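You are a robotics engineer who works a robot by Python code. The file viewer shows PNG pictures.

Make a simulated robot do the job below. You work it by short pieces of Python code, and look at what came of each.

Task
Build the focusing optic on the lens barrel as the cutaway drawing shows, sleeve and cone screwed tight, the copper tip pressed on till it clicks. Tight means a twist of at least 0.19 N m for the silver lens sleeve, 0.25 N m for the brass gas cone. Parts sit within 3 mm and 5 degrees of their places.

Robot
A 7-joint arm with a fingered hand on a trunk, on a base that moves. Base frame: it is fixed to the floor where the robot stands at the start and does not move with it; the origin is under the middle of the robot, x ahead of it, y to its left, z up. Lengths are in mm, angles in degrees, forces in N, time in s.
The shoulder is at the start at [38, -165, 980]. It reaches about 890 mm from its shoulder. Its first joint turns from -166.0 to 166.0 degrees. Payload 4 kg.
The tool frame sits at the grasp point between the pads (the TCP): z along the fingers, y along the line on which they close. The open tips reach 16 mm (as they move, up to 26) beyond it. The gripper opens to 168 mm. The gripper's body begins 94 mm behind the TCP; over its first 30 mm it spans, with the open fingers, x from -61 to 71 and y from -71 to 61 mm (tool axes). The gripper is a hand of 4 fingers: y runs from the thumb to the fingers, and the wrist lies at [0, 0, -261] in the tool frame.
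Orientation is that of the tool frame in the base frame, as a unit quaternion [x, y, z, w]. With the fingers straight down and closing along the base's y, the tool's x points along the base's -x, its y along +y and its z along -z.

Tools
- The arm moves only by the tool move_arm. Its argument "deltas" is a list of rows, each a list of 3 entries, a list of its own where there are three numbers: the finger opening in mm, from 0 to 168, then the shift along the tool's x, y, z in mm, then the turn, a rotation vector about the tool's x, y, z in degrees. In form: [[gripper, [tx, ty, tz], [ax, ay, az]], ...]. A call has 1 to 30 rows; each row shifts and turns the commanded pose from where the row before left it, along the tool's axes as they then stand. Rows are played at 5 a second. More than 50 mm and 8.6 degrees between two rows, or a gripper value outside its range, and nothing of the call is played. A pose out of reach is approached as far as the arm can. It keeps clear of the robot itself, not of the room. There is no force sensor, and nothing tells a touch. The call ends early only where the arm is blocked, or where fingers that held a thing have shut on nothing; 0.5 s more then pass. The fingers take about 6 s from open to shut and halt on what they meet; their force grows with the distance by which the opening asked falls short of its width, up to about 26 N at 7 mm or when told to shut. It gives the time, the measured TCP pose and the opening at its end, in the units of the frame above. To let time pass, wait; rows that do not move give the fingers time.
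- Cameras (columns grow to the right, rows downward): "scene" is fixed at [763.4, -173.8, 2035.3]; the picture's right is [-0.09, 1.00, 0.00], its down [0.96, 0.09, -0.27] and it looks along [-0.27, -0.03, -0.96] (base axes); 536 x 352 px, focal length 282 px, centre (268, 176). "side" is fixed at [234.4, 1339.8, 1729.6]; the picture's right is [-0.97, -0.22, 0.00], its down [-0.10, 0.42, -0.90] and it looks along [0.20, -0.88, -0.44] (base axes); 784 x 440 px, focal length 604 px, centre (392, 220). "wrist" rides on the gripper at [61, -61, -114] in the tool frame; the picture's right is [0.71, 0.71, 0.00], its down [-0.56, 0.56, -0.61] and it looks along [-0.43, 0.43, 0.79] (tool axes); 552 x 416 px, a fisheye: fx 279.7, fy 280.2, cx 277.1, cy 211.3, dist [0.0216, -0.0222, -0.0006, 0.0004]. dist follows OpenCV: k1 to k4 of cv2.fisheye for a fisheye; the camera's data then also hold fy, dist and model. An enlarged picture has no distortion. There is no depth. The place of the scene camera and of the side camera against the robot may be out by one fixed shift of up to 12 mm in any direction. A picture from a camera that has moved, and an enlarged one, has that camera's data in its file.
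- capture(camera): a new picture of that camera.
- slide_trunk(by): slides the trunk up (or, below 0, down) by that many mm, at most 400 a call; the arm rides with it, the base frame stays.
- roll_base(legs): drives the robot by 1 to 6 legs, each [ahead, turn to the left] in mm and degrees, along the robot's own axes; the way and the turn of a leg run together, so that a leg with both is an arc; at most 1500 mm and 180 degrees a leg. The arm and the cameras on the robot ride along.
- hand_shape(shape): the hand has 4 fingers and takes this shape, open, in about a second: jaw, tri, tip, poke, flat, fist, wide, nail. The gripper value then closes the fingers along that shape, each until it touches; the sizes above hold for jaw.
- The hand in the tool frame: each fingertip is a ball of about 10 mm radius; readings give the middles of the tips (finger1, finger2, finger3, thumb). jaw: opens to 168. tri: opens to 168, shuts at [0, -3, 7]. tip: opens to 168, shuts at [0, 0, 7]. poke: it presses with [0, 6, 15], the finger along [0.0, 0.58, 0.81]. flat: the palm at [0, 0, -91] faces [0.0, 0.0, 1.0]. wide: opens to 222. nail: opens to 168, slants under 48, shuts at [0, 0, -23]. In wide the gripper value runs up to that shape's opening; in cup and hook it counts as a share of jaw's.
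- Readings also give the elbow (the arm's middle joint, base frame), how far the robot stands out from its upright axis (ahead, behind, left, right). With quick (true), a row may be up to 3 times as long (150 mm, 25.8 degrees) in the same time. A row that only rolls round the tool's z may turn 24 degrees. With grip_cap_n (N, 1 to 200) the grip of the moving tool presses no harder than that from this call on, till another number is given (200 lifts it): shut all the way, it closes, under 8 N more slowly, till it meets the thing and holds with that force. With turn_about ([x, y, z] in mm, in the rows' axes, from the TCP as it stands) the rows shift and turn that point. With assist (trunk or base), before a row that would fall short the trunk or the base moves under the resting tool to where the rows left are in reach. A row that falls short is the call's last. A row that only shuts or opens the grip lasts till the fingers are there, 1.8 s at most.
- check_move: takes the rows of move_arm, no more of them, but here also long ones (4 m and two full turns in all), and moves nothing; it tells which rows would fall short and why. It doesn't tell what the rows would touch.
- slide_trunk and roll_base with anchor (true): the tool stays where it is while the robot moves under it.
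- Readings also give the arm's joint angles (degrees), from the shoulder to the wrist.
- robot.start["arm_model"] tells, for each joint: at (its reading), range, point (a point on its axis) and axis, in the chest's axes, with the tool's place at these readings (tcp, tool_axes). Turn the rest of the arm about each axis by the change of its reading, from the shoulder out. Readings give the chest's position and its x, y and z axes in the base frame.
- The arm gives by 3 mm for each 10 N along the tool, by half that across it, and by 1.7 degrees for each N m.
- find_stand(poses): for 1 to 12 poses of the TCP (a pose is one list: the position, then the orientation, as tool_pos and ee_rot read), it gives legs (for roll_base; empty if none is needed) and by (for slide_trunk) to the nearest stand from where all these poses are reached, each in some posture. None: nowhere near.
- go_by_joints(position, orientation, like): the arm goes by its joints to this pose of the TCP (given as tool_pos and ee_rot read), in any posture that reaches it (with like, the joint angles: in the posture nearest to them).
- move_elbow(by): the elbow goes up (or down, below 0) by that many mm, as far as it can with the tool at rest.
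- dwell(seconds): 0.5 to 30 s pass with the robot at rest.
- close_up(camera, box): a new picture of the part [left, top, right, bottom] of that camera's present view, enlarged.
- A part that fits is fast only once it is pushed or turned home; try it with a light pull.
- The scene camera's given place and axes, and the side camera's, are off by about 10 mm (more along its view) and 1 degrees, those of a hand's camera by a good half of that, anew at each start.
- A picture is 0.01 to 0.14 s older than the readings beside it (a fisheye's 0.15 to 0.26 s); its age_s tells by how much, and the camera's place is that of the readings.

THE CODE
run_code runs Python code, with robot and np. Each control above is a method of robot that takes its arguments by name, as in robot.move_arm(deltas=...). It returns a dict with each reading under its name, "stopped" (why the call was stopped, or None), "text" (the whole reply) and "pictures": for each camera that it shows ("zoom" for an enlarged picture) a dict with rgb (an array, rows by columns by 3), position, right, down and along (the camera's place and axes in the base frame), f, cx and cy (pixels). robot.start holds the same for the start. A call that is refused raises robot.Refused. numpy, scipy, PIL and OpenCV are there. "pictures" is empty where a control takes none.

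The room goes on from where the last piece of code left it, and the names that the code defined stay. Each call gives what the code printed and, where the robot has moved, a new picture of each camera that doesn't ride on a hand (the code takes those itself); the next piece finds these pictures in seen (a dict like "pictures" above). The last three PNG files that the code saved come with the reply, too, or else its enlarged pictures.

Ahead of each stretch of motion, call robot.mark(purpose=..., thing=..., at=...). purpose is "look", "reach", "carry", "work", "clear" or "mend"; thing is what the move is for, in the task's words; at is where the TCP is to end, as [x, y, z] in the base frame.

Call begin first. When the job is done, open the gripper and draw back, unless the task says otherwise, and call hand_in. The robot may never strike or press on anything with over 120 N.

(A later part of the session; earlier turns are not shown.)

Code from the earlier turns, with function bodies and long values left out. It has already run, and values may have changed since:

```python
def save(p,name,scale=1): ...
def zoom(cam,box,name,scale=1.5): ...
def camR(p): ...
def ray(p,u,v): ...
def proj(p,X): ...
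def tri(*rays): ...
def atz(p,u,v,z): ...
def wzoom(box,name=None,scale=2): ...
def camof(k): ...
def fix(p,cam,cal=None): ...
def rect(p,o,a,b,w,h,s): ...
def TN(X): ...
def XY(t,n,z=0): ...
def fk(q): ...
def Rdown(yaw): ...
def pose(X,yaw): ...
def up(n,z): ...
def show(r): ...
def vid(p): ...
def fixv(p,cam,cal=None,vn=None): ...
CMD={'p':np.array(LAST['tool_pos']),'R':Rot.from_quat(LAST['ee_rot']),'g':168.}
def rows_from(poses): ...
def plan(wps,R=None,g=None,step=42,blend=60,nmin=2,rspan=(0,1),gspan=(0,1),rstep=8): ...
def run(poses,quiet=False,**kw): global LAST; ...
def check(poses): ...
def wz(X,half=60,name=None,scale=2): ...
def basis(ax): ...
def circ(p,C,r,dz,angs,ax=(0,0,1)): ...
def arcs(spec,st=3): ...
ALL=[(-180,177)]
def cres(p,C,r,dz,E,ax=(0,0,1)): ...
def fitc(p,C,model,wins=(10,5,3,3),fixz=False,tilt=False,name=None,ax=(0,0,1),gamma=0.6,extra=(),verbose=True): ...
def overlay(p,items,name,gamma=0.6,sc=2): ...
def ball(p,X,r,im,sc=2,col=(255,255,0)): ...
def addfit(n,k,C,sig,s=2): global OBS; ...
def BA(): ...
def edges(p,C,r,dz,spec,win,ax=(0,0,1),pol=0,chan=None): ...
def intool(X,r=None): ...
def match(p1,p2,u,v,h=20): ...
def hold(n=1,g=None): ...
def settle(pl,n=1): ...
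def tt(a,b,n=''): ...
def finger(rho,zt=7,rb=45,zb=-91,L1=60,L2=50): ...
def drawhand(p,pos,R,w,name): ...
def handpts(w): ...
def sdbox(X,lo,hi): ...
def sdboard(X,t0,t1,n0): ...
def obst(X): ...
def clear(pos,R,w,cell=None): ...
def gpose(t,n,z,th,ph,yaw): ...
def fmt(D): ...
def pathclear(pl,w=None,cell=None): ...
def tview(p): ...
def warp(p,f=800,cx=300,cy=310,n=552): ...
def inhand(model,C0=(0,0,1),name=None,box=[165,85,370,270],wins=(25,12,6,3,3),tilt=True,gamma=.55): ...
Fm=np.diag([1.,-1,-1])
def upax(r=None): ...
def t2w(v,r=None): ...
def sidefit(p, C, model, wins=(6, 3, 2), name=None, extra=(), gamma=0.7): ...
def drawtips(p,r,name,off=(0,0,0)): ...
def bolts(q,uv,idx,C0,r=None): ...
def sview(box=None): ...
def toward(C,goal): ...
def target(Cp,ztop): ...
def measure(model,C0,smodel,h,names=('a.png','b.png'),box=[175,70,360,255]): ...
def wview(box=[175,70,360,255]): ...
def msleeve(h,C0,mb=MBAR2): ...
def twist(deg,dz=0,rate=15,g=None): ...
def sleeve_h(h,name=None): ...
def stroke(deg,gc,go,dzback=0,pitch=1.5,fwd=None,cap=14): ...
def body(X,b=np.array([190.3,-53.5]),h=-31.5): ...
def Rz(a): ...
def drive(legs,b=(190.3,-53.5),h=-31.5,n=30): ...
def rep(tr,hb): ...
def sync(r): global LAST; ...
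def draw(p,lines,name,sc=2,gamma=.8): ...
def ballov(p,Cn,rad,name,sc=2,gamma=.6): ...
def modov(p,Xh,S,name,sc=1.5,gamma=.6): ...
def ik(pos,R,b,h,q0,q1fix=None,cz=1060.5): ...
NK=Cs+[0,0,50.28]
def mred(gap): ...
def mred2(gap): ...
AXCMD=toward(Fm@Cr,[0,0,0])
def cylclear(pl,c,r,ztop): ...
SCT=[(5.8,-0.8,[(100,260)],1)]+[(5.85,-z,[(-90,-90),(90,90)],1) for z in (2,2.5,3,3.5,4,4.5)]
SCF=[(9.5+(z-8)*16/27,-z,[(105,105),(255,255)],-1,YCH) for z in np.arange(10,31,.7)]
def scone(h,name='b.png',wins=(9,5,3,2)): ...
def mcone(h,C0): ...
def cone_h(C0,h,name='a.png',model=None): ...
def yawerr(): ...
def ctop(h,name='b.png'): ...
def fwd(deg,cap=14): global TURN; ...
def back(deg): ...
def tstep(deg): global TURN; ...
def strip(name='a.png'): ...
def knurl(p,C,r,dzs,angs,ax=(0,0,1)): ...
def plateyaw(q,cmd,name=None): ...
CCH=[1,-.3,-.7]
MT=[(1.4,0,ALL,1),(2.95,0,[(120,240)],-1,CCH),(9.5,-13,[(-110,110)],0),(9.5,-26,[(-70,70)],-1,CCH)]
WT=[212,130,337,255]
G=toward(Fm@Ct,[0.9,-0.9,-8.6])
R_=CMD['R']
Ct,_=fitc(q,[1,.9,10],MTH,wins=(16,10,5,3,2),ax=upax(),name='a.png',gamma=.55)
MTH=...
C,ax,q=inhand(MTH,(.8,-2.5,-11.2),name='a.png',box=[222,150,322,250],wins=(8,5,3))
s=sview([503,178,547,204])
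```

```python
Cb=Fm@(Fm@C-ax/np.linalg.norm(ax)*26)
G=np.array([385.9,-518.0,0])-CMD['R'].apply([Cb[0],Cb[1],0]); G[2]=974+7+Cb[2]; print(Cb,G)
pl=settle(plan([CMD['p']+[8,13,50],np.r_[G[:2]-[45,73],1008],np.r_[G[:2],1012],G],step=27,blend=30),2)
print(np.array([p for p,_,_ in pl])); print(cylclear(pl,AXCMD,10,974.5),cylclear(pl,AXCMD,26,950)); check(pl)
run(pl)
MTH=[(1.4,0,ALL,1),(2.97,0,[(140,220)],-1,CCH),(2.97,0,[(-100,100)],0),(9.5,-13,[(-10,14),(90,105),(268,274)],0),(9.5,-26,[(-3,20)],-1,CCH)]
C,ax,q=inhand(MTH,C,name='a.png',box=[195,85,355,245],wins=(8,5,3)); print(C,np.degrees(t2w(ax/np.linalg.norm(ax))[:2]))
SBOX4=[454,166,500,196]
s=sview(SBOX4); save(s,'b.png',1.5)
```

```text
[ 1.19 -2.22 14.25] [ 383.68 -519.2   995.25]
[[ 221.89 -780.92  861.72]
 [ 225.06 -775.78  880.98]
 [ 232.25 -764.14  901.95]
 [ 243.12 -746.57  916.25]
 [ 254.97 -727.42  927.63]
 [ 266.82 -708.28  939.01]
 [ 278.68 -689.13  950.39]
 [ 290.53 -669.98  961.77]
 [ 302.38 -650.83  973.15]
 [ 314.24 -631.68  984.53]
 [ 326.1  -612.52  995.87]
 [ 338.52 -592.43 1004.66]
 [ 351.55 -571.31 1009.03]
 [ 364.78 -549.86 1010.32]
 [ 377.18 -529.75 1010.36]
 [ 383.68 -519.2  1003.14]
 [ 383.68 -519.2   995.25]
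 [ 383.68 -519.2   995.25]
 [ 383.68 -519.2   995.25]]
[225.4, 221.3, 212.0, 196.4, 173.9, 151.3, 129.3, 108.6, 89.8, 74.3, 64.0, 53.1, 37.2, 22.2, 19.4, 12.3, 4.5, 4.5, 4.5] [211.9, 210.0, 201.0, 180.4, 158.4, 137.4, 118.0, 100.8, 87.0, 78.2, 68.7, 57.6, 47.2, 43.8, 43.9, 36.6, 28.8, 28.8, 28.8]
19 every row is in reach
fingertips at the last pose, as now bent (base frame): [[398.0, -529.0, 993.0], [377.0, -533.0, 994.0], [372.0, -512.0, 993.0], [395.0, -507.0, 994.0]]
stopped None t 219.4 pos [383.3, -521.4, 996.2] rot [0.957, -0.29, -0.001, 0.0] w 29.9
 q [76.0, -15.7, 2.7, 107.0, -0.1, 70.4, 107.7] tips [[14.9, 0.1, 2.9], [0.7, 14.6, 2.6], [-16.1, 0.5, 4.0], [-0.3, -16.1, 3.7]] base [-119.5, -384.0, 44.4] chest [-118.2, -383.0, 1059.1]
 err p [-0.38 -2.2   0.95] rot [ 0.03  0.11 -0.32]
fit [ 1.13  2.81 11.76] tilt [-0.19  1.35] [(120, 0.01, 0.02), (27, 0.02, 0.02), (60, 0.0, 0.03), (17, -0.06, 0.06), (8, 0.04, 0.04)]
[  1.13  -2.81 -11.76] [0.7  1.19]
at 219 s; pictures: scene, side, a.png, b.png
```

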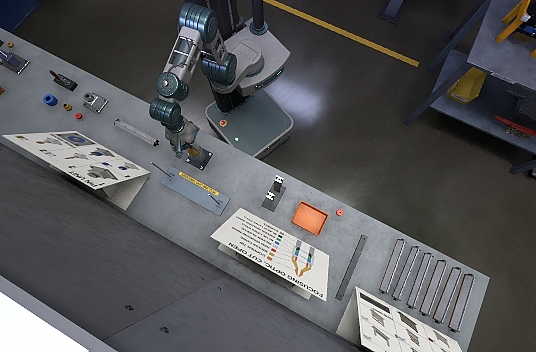

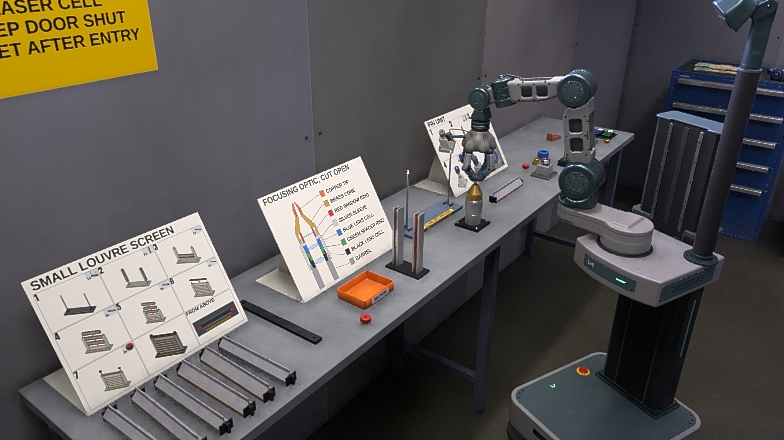

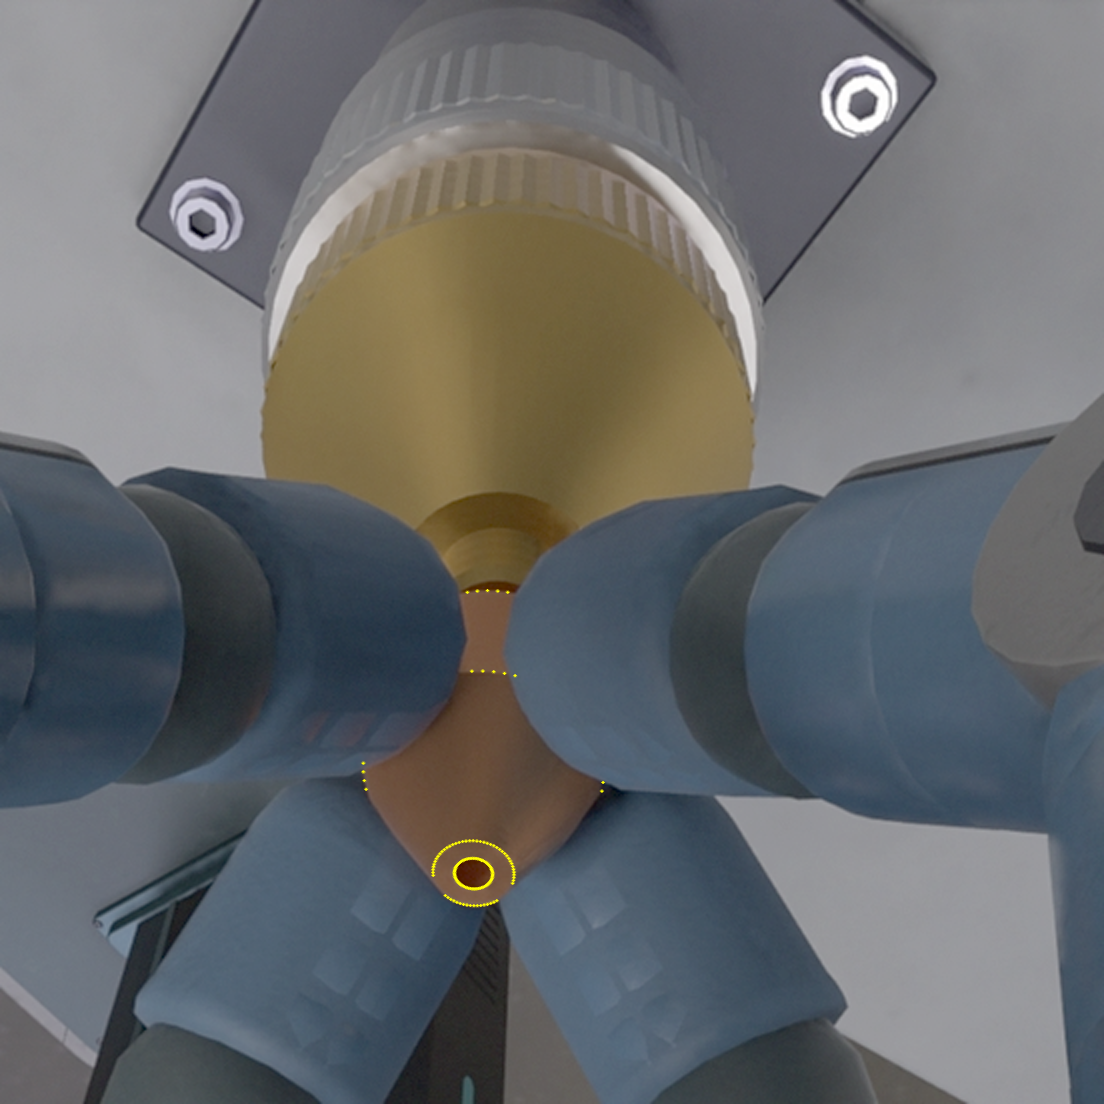

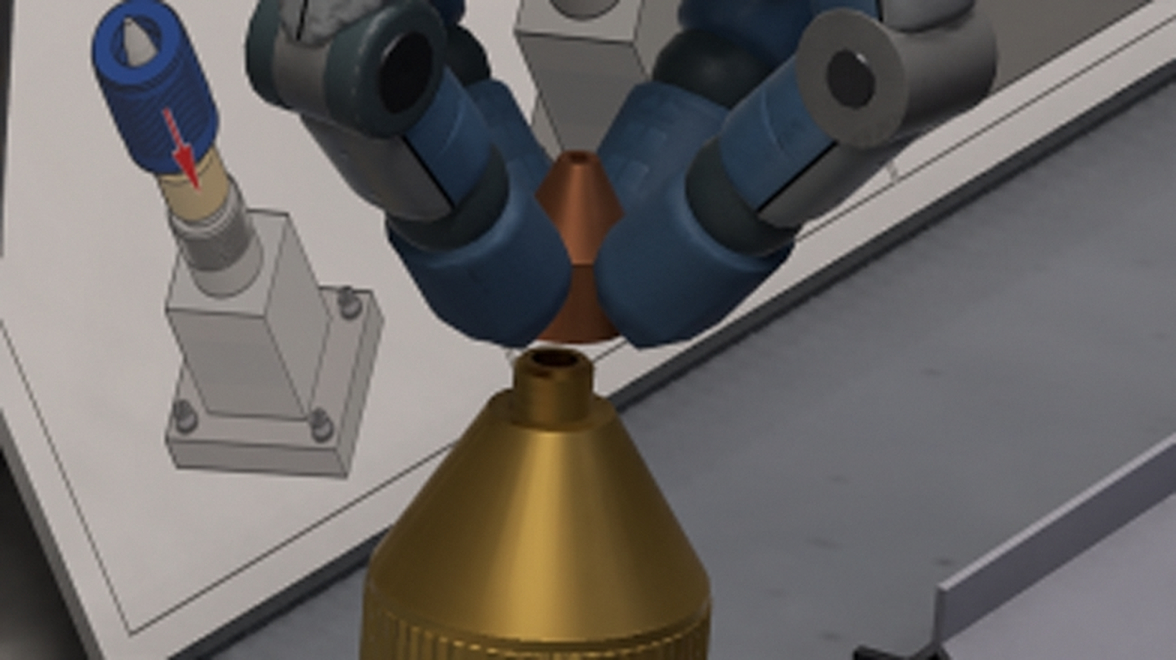

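```python
STT=[(2.97,0,[(105,255)],-1,CCH)]+[(2.97+z*6.53/13,-z,[(103,103),(257,257)],-1,CCH) for z in np.arange(.5,7.6,.25)]
STB=[(9.5,-26,[(-35,40)],-1,CCH)]
MC2=[(9.5,-8,[(-42,42)],0),(25.5,-35,[(-100,100)],0),(25.8,-55,[(-50,50)],0)]
SP=NK+[0.06,0,47.83]
def stip(h,name='b.png',wins=(16,9,5,3)):
    s=sview(SBOX4); Ct=sidefit(s,SP+[0,0,h],STT,wins=wins,name=name,extra=[(SP,(0,0,1),SCT[1:]+SCF)]); print('  tip top over spigot top',(Ct-SP).round(2)); return Ct,s
def mtip(h,C0):
    C,ax,q=inhand(MTH,C0,box=[222,150,322,250],wins=(8,5,3)); a=ax/np.linalg.norm(ax); Cb=Fm@C-a*26
    Ct,s=stip(h); Cbs=sidefit(s,Ct,STB,wins=(5,3))
    q=wview([195,85,355,245]); g=Ct[2]-26-SP[2]
    Cn,_=fitc(q,Cb-upax()*g,MC2,ax=upax(),wins=(12,6,3,2),fixz=True,name='a.png',extra=[(Fm@C,ax,MTH)],gamma=.75)
    Cn2,_=fitc(q,Cn,MC2,ax=upax(),wins=(2,))
    print('part',C,'tilt',np.degrees(t2w(a)[:2]),'side: top',SP-Ct+[0,0,26],'bottom',SP-Cbs+[0,0,26])
    print('spigot - tip bottom (wrist)',t2w(Cn-Cb),'free z',t2w(Cn2-Cb)); return C
C=mtip(33,C)
```

```text
fit [ 1.12  2.86 11.69] tilt [-0.17  1.42] [(120, 0.03, 0.03), (27, 0.0, 0.01), (65, 0.0, 0.01), (18, -0.05, 0.06), (8, 0.02, 0.02)]
side fit [ 384.24 -519.58 1005.81] 0.16
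  tip top over spigot top [-1.11 -0.09 32.08]
side fit [ 384.37 -519.57 1005.86] 0.22
fit [  2.62   3.43 -20.39] tilt [-0.11 -0.03] [(27, 0.22, 0.22), (55, -0.06, 0.16), (24, -0.04, 0.09)]
fit [  2.33   2.97 -21.92] tilt [-0.11 -0.03] [(27, 0.0, 0.02), (47, -0.01, 0.07), (25, 0.02, 0.06)]
part [  1.12  -2.86 -11.69] tilt [0.75 1.24] side: top [ 1.11  0.09 -6.08] bottom [ 0.98  0.08 -6.13]
spigot - tip bottom (wrist) [ 1.85  0.23 -6.09] free z [ 1.35  0.   -7.61]
at 219 s; pictures: b.png, a.png
```

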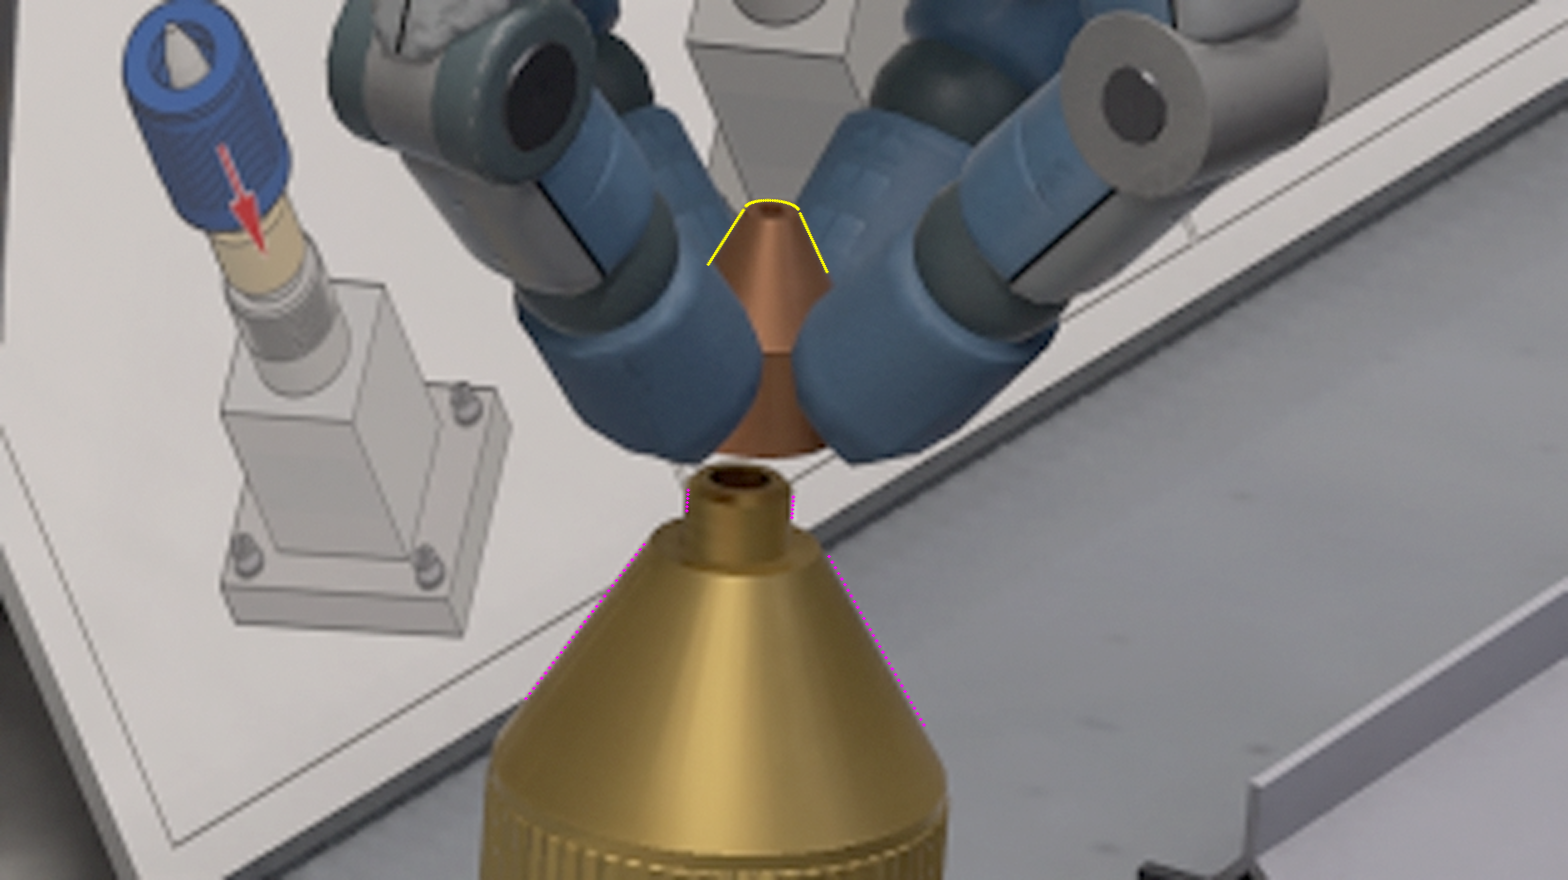

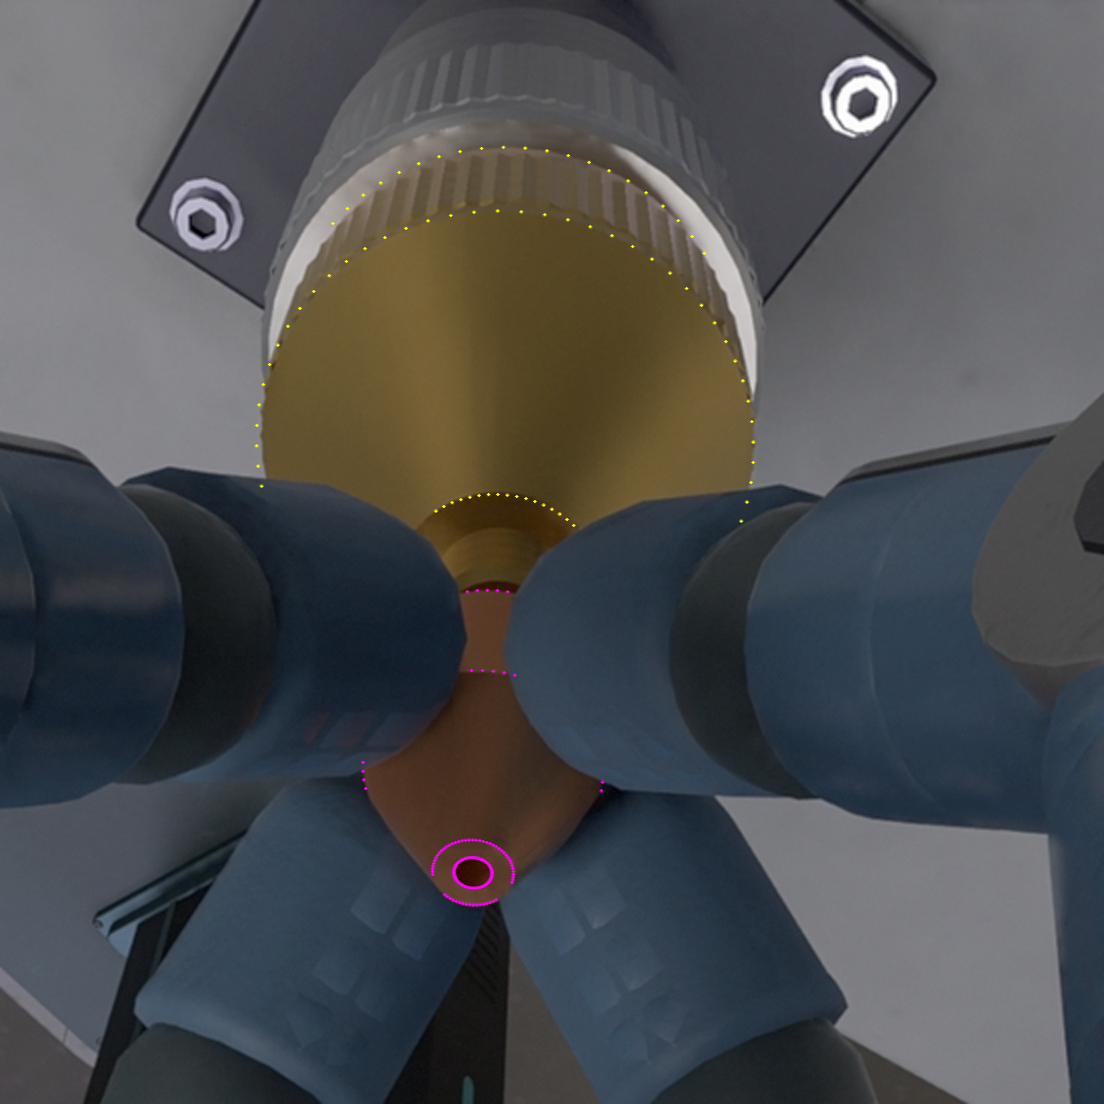

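```python
run(settle(plan([CMD['p']+[1.25,0.1,-4.2]],step=3),2))
C=mtip(28,C)
```

```text
stopped None t 220.7 pos [384.7, -521.2, 991.9] rot [0.957, -0.29, 0.0, 0.0] w 29.6
 q [76.0, -15.6, 3.2, 107.3, -0.2, 69.5, 107.7] tips [[14.9, 0.1, 2.9], [0.7, 14.6, 2.6], [-16.1, 0.5, 4.0], [-0.3, -16.1, 3.7]] base [-119.5, -384.0, 44.4] chest [-118.1, -383.0, 1059.1]
 err p [-0.23 -2.1   0.85] rot [ 0.    0.   -0.32]
fit [ 1.12  3.02 11.58] tilt [-0.09  1.93] [(120, 0.03, 0.03), (27, -0.0, 0.0), (61, -0.0, 0.01), (17, -0.06, 0.06), (8, 0.02, 0.02)]
side fit [ 385.41 -519.49 1001.2 ] 0.13
  tip top over spigot top [ 0.06  0.01 27.48]
side fit [ 387.33 -519.33 1000.32] 0.74
fit [  1.13   2.51 -15.89] tilt [0. 0.] [(21, 0.16, 0.16), (54, -0.06, 0.1), (31, -0.02, 0.07)]
fit [  0.88   2.27 -16.89] tilt [0. 0.] [(22, 0.01, 0.01), (52, -0.01, 0.06), (30, 0.03, 0.11)]
part [  1.12  -3.02 -11.58] tilt [0.99 1.65] side: top [-0.06 -0.01 -1.48] bottom [-1.99 -0.16 -0.59]
spigot - tip bottom (wrist) [ 0.17  0.33 -1.48] free z [-0.16  0.27 -2.48]
at 221 s; pictures: scene, side, b.png, a.png
```

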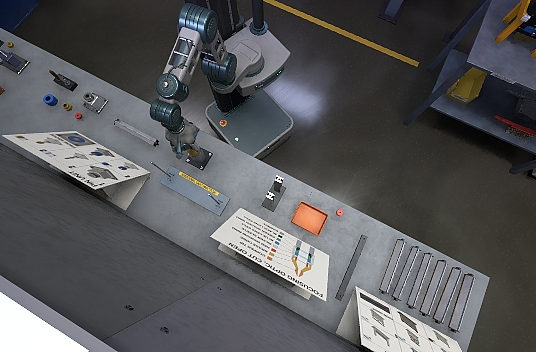

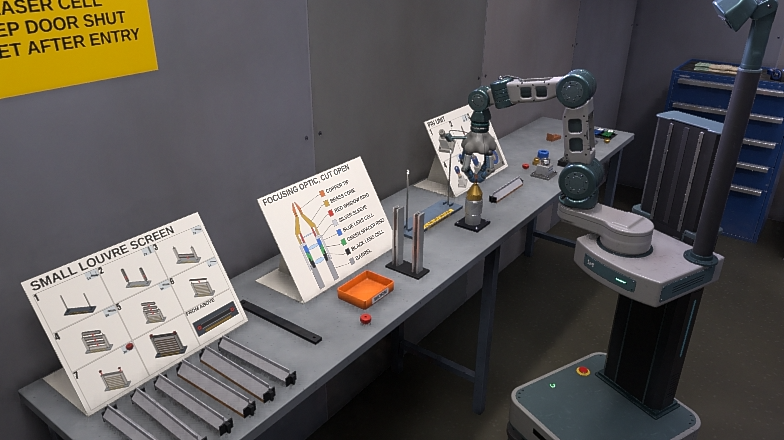

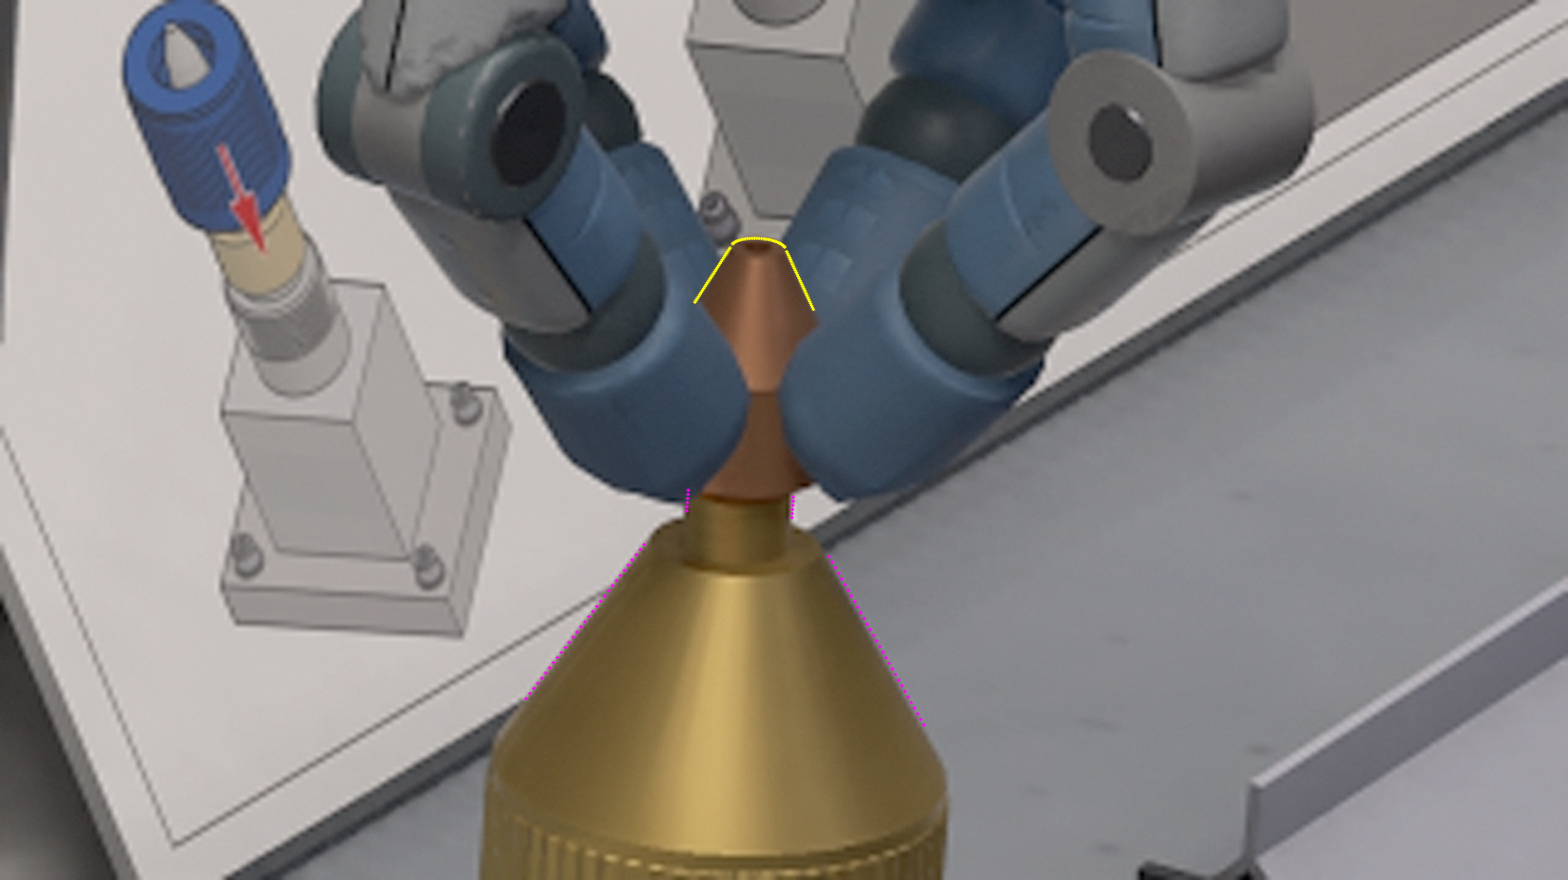

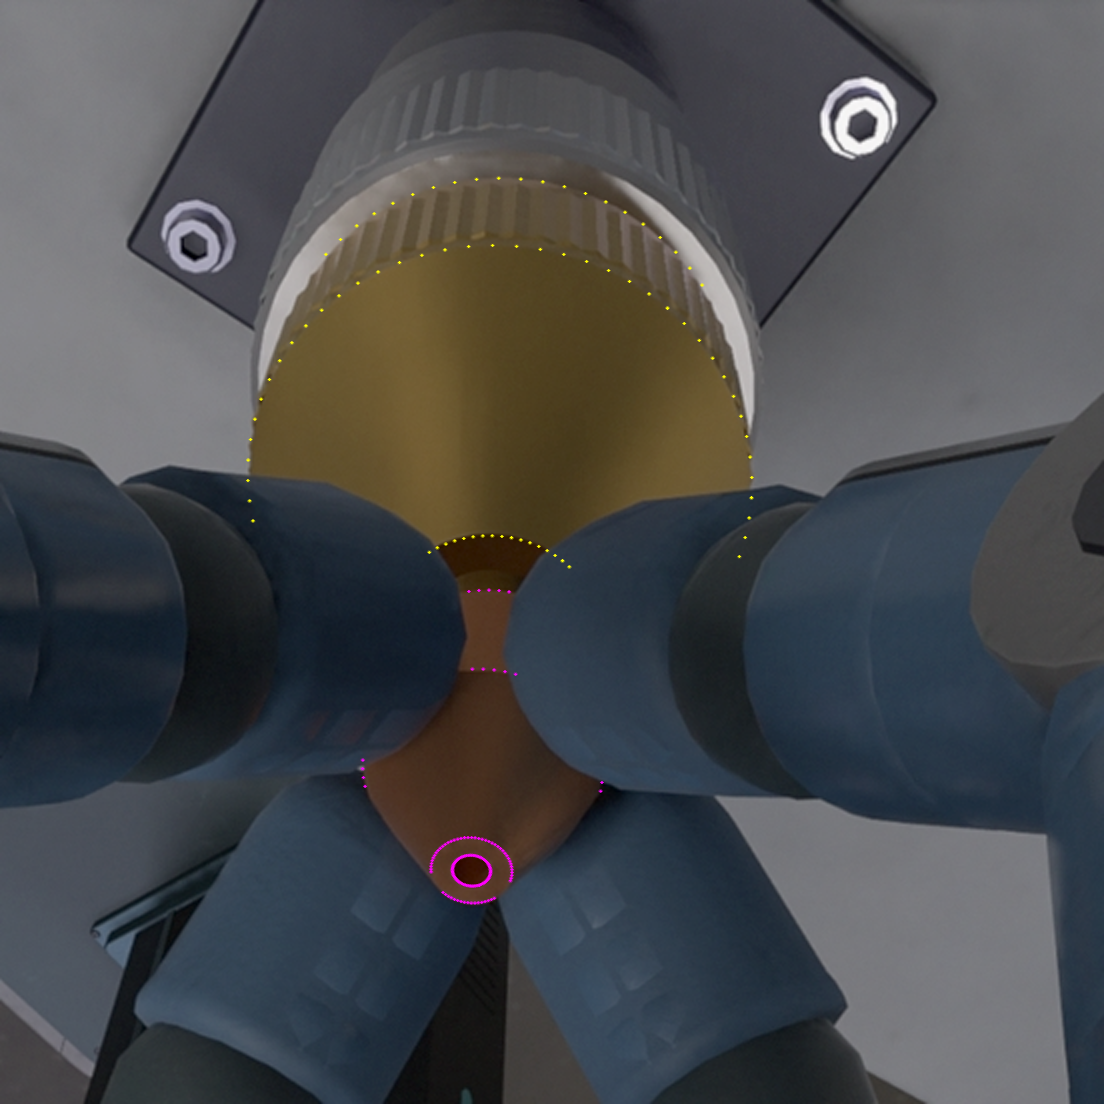

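```python
p0=CMD['p'].copy(); R_=CMD['R']; TIP0=p0.copy(); print(p0)
run([(p0+[.15,.25,-z],R_,10) for z in (1,2.8,5,7.2,9.2,10.5,10.5)])
def mtip2(h,C0):
    C,ax,q=inhand(MTH[:4],C0,box=[222,150,322,250],wins=(14,8,5,3)); a=ax/np.linalg.norm(ax)
    Ct,s=stip(h); q=wview([195,95,355,255])
    Cn,_=fitc(q,Fm@C-upax()*(Ct[2]-SP[2]),[(25.5,-35,[(-75,75)],0),(25.8,-55,[(-50,50)],0)],ax=upax(),wins=(12,6,3,2),fixz=True,name='a.png',extra=[(Fm@C,ax,MTH[:4])],gamma=.75)
    print('part',C,'tilt',np.degrees(t2w(a)[:2]),'top - spigot (wrist)',t2w(Fm@C-Cn),'| hand above command',round(Ct[2]+C[2]-CMD['p'][2]+1.2,2)); return C
C=mtip2(19,C)
```

```text
[ 384.93 -519.1   991.05]
stopped None t 222.7 pos [386.1, -520.4, 986.4] rot [0.957, -0.289, 0.001, -0.001] w 29.8
 q [75.9, -15.5, 3.6, 108.1, -0.4, 68.2, 107.7] tips [[14.9, 0.1, 2.9], [0.7, 14.6, 2.6], [-16.1, 0.5, 4.0], [-0.3, -16.1, 3.7]] base [-119.5, -384.0, 44.5] chest [-118.4, -382.6, 1059.1]
 err p [ 1.02 -1.55  5.85] rot [ 0.08 -0.14 -0.21]
fit [ 1.21  2.89 12.06] tilt [0.65 1.64] [(120, 0.02, 0.02), (27, -0.01, 0.01), (66, -0.0, 0.01), (17, -0.02, 0.03)]
side fit [ 385.74 -519.46  995.77] 0.2
  tip top over spigot top [ 0.39  0.03 22.04]
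fit [ 1.7   2.84 -9.98] tilt [0.08 0.14] [(36, 0.02, 0.14), (18, -0.1, 0.19)]
part [  1.21  -2.89 -12.06] tilt [1.3  0.93] top - spigot (wrist) [-0.43  0.28 22.04] | hand above command 4.36
at 223 s; pictures: scene, side, b.png, a.png
```

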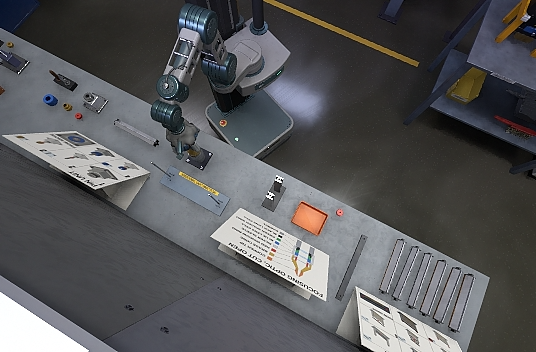

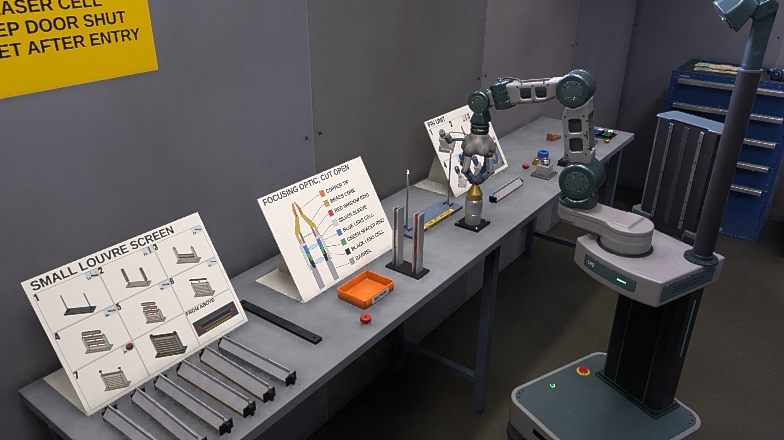

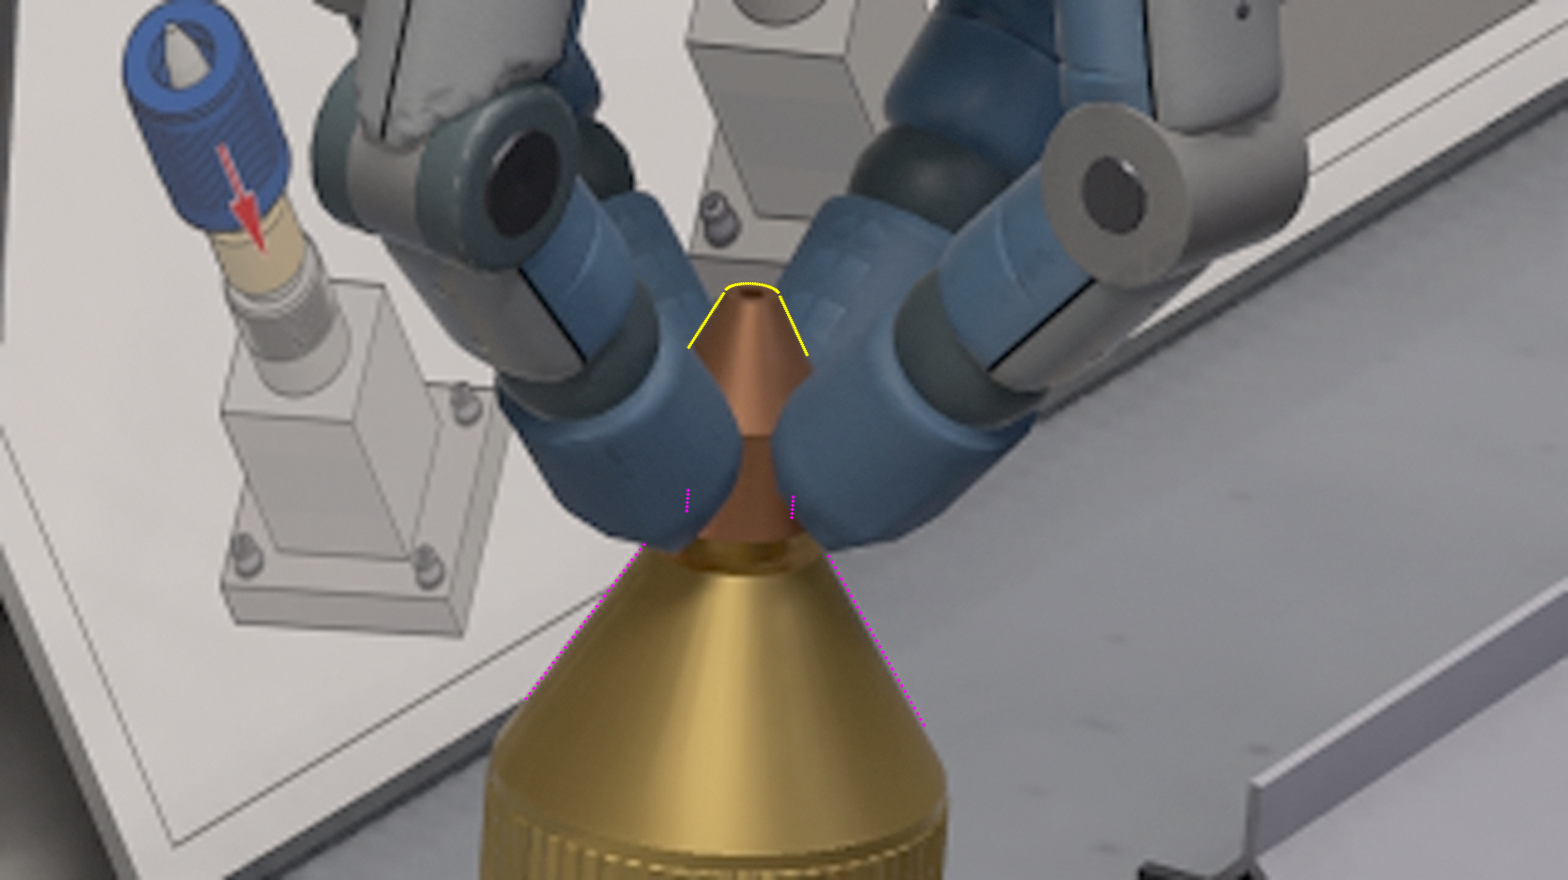

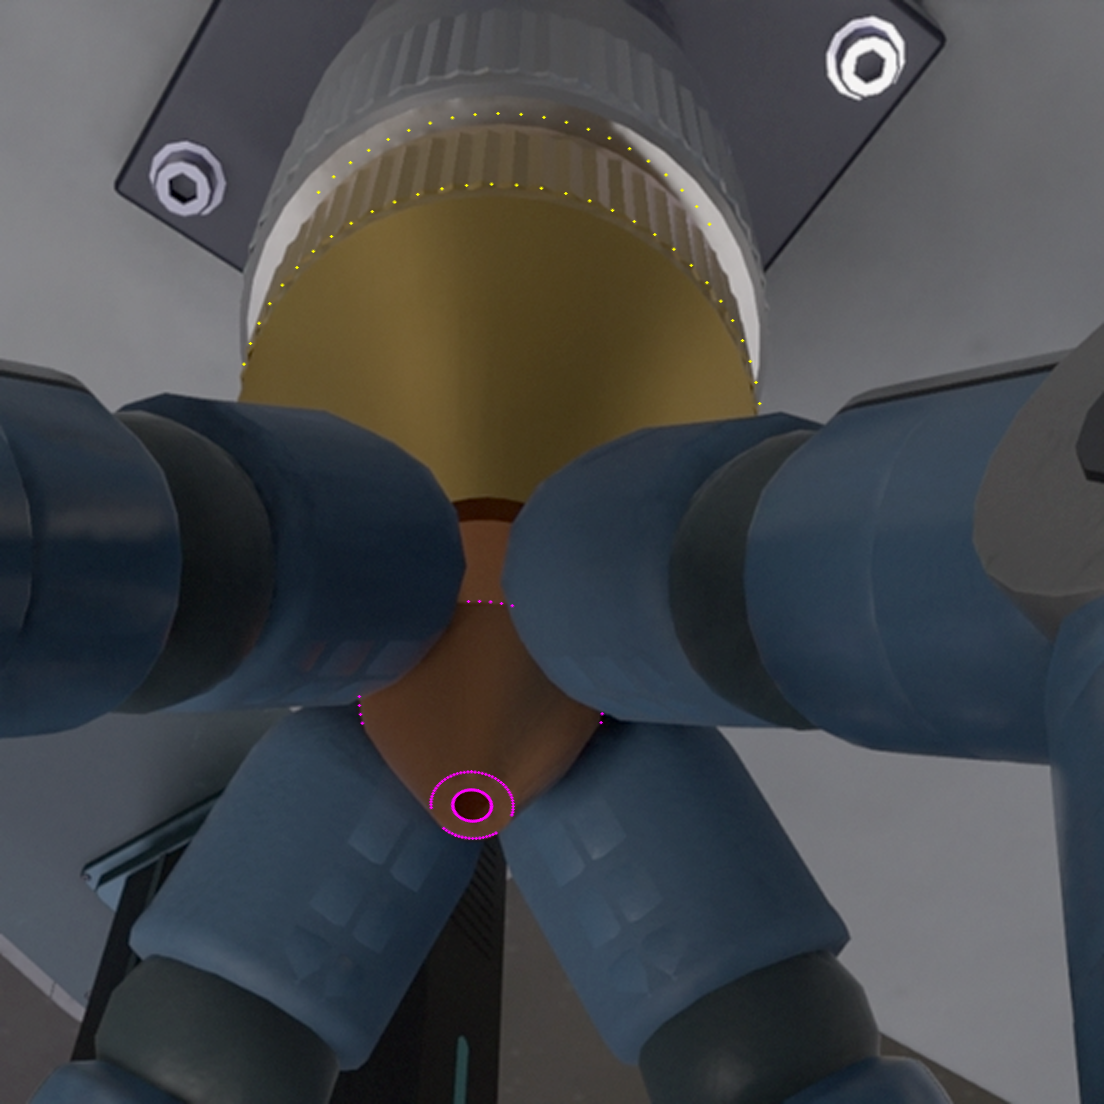

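```python
robot.mark(purpose='work',thing='copper tip',at=[386.0,-520.5,981.0])
p0=CMD['p'].copy()
run([(p0+[-.1,-.05,-z],R_,10) for z in (1.5,3,4.5,4.5)])
C=mtip2(20,C)
```

```text
stopped None t 224.0 pos [385.2, -520.5, 981.3] rot [0.957, -0.29, 0.002, -0.001] w 29.4
 q [75.8, -15.4, 3.7, 108.9, -0.4, 67.2, 107.8] tips [[14.9, 0.1, 2.9], [0.7, 14.6, 2.6], [-16.1, 0.5, 4.0], [-0.3, -16.1, 3.7]] base [-119.5, -384.0, 44.4] chest [-118.5, -382.8, 1059.1]
 err p [ 0.22 -1.6   5.25] rot [ 0.04 -0.25 -0.32]
fit [ 1.18  2.77 12.  ] tilt [0.56 1.44] [(120, 0.03, 0.03), (27, -0.02, 0.02), (66, -0.01, 0.02), (17, -0.01, 0.04)]
side fit [ 385.61 -519.47  991.39] 0.12
  tip top over spigot top [ 0.26  0.02 17.67]
fit [ 0.86  2.37 -5.67] tilt [0.19 0.18] [(43, 0.0, 0.04), (26, -0.0, 0.06)]
part [  1.18  -2.77 -12.  ] tilt [1.01 0.84] top - spigot (wrist) [ 0.41  0.15 17.67] | hand above command 4.54
at 224 s; pictures: scene, side, b.png, a.png
```

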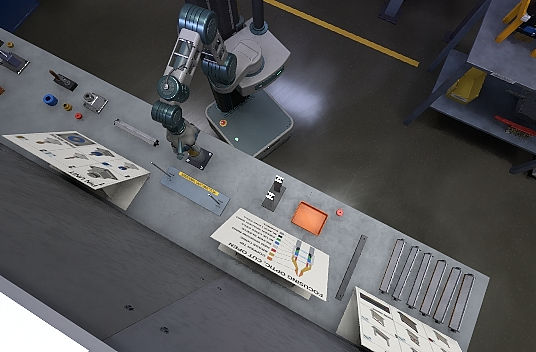

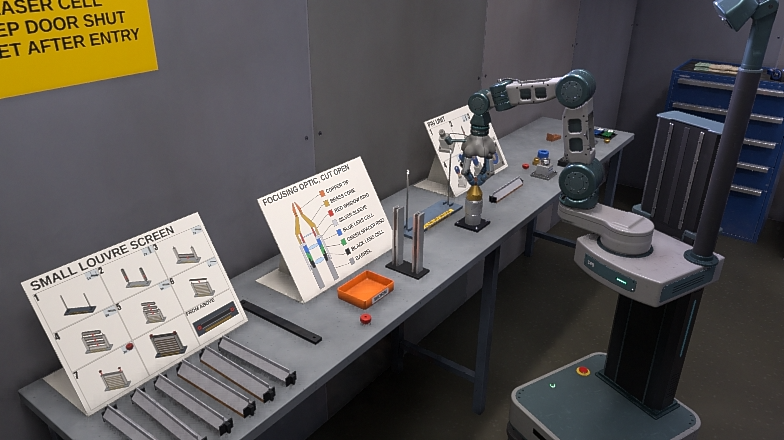

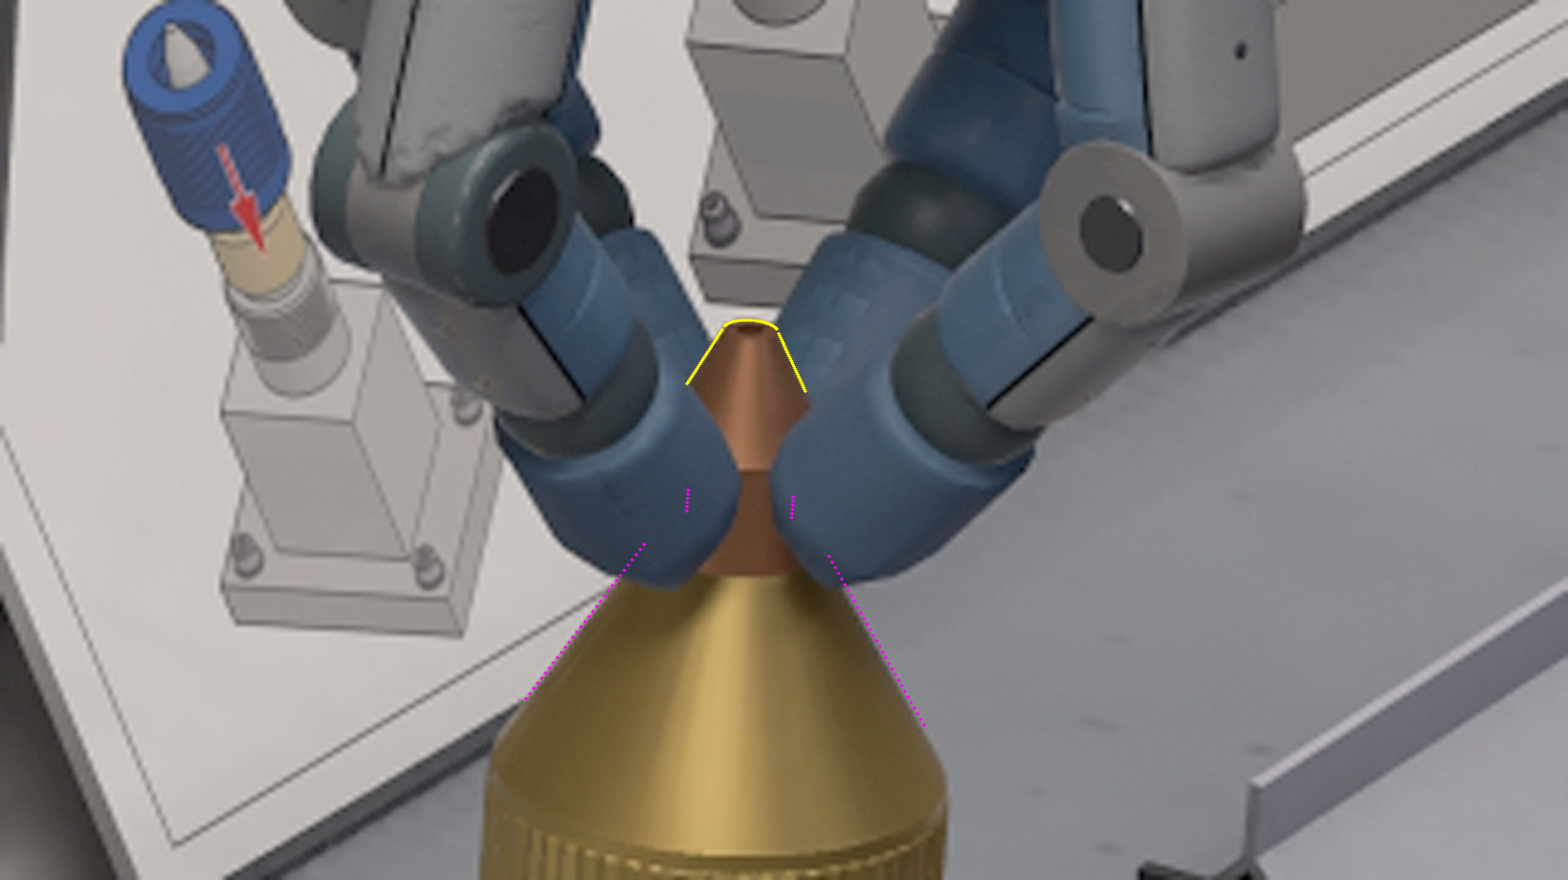

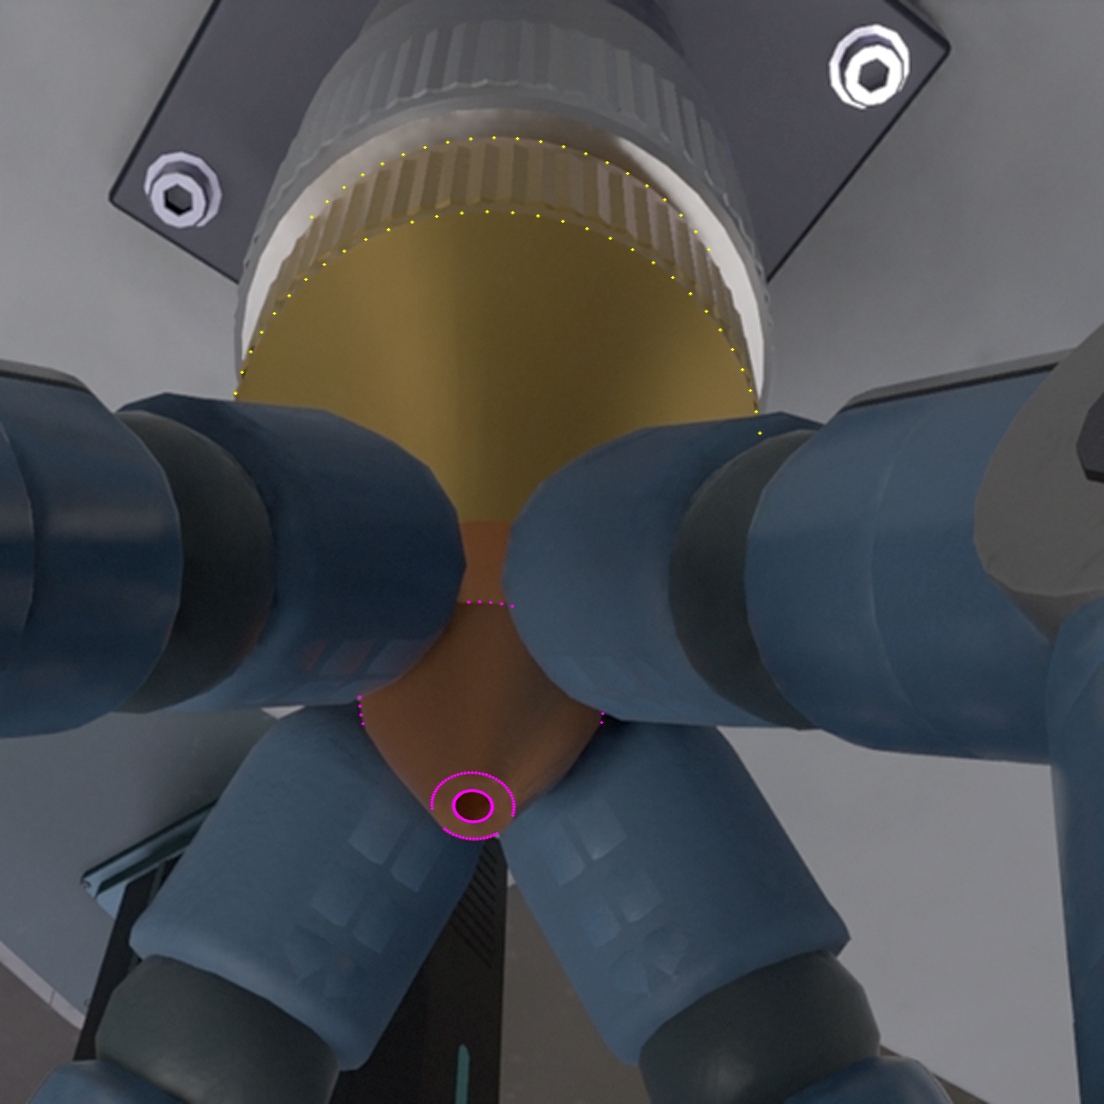

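```python
p0=CMD['p'].copy()
run([(p0+[0,0,z],R_,10) for z in (2,4.3,6,7.0,7.0,7.0)])
C=mtip2(18,C)
```

```text
stopped None t 225.8 pos [385.4, -519.8, 982.1] rot [0.957, -0.289, 0.0, -0.002] w 28.8
 q [75.7, -15.3, 3.7, 108.7, -0.4, 67.7, 107.7] tips [[14.9, 0.1, 2.9], [0.7, 14.6, 2.6], [-16.1, 0.5, 4.0], [-0.3, -16.1, 3.7]] base [-119.5, -384.0, 44.4] chest [-117.6, -382.6, 1057.8]
 err p [ 0.42 -0.9  -0.95] rot [ 0.22 -0.07 -0.21]
fit [ 1.08  2.73 11.36] tilt [0.49 1.45] [(120, 0.03, 0.03), (27, -0.01, 0.01), (63, 0.0, 0.02), (17, -0.03, 0.03)]
side fit [ 385.64 -519.47  991.45] 0.11
  tip top over spigot top [ 0.29  0.02 17.72]
fit [ 1.92  2.91 -6.37] tilt [-0.07  0.22] [(40, -0.0, 0.1), (15, -0.15, 0.28)]
part [  1.08  -2.73 -11.36] tilt [1.14 0.72] top - spigot (wrist) [-0.82  0.24 17.72] | hand above command -1.76
at 226 s; pictures: scene, side, b.png, a.png
```

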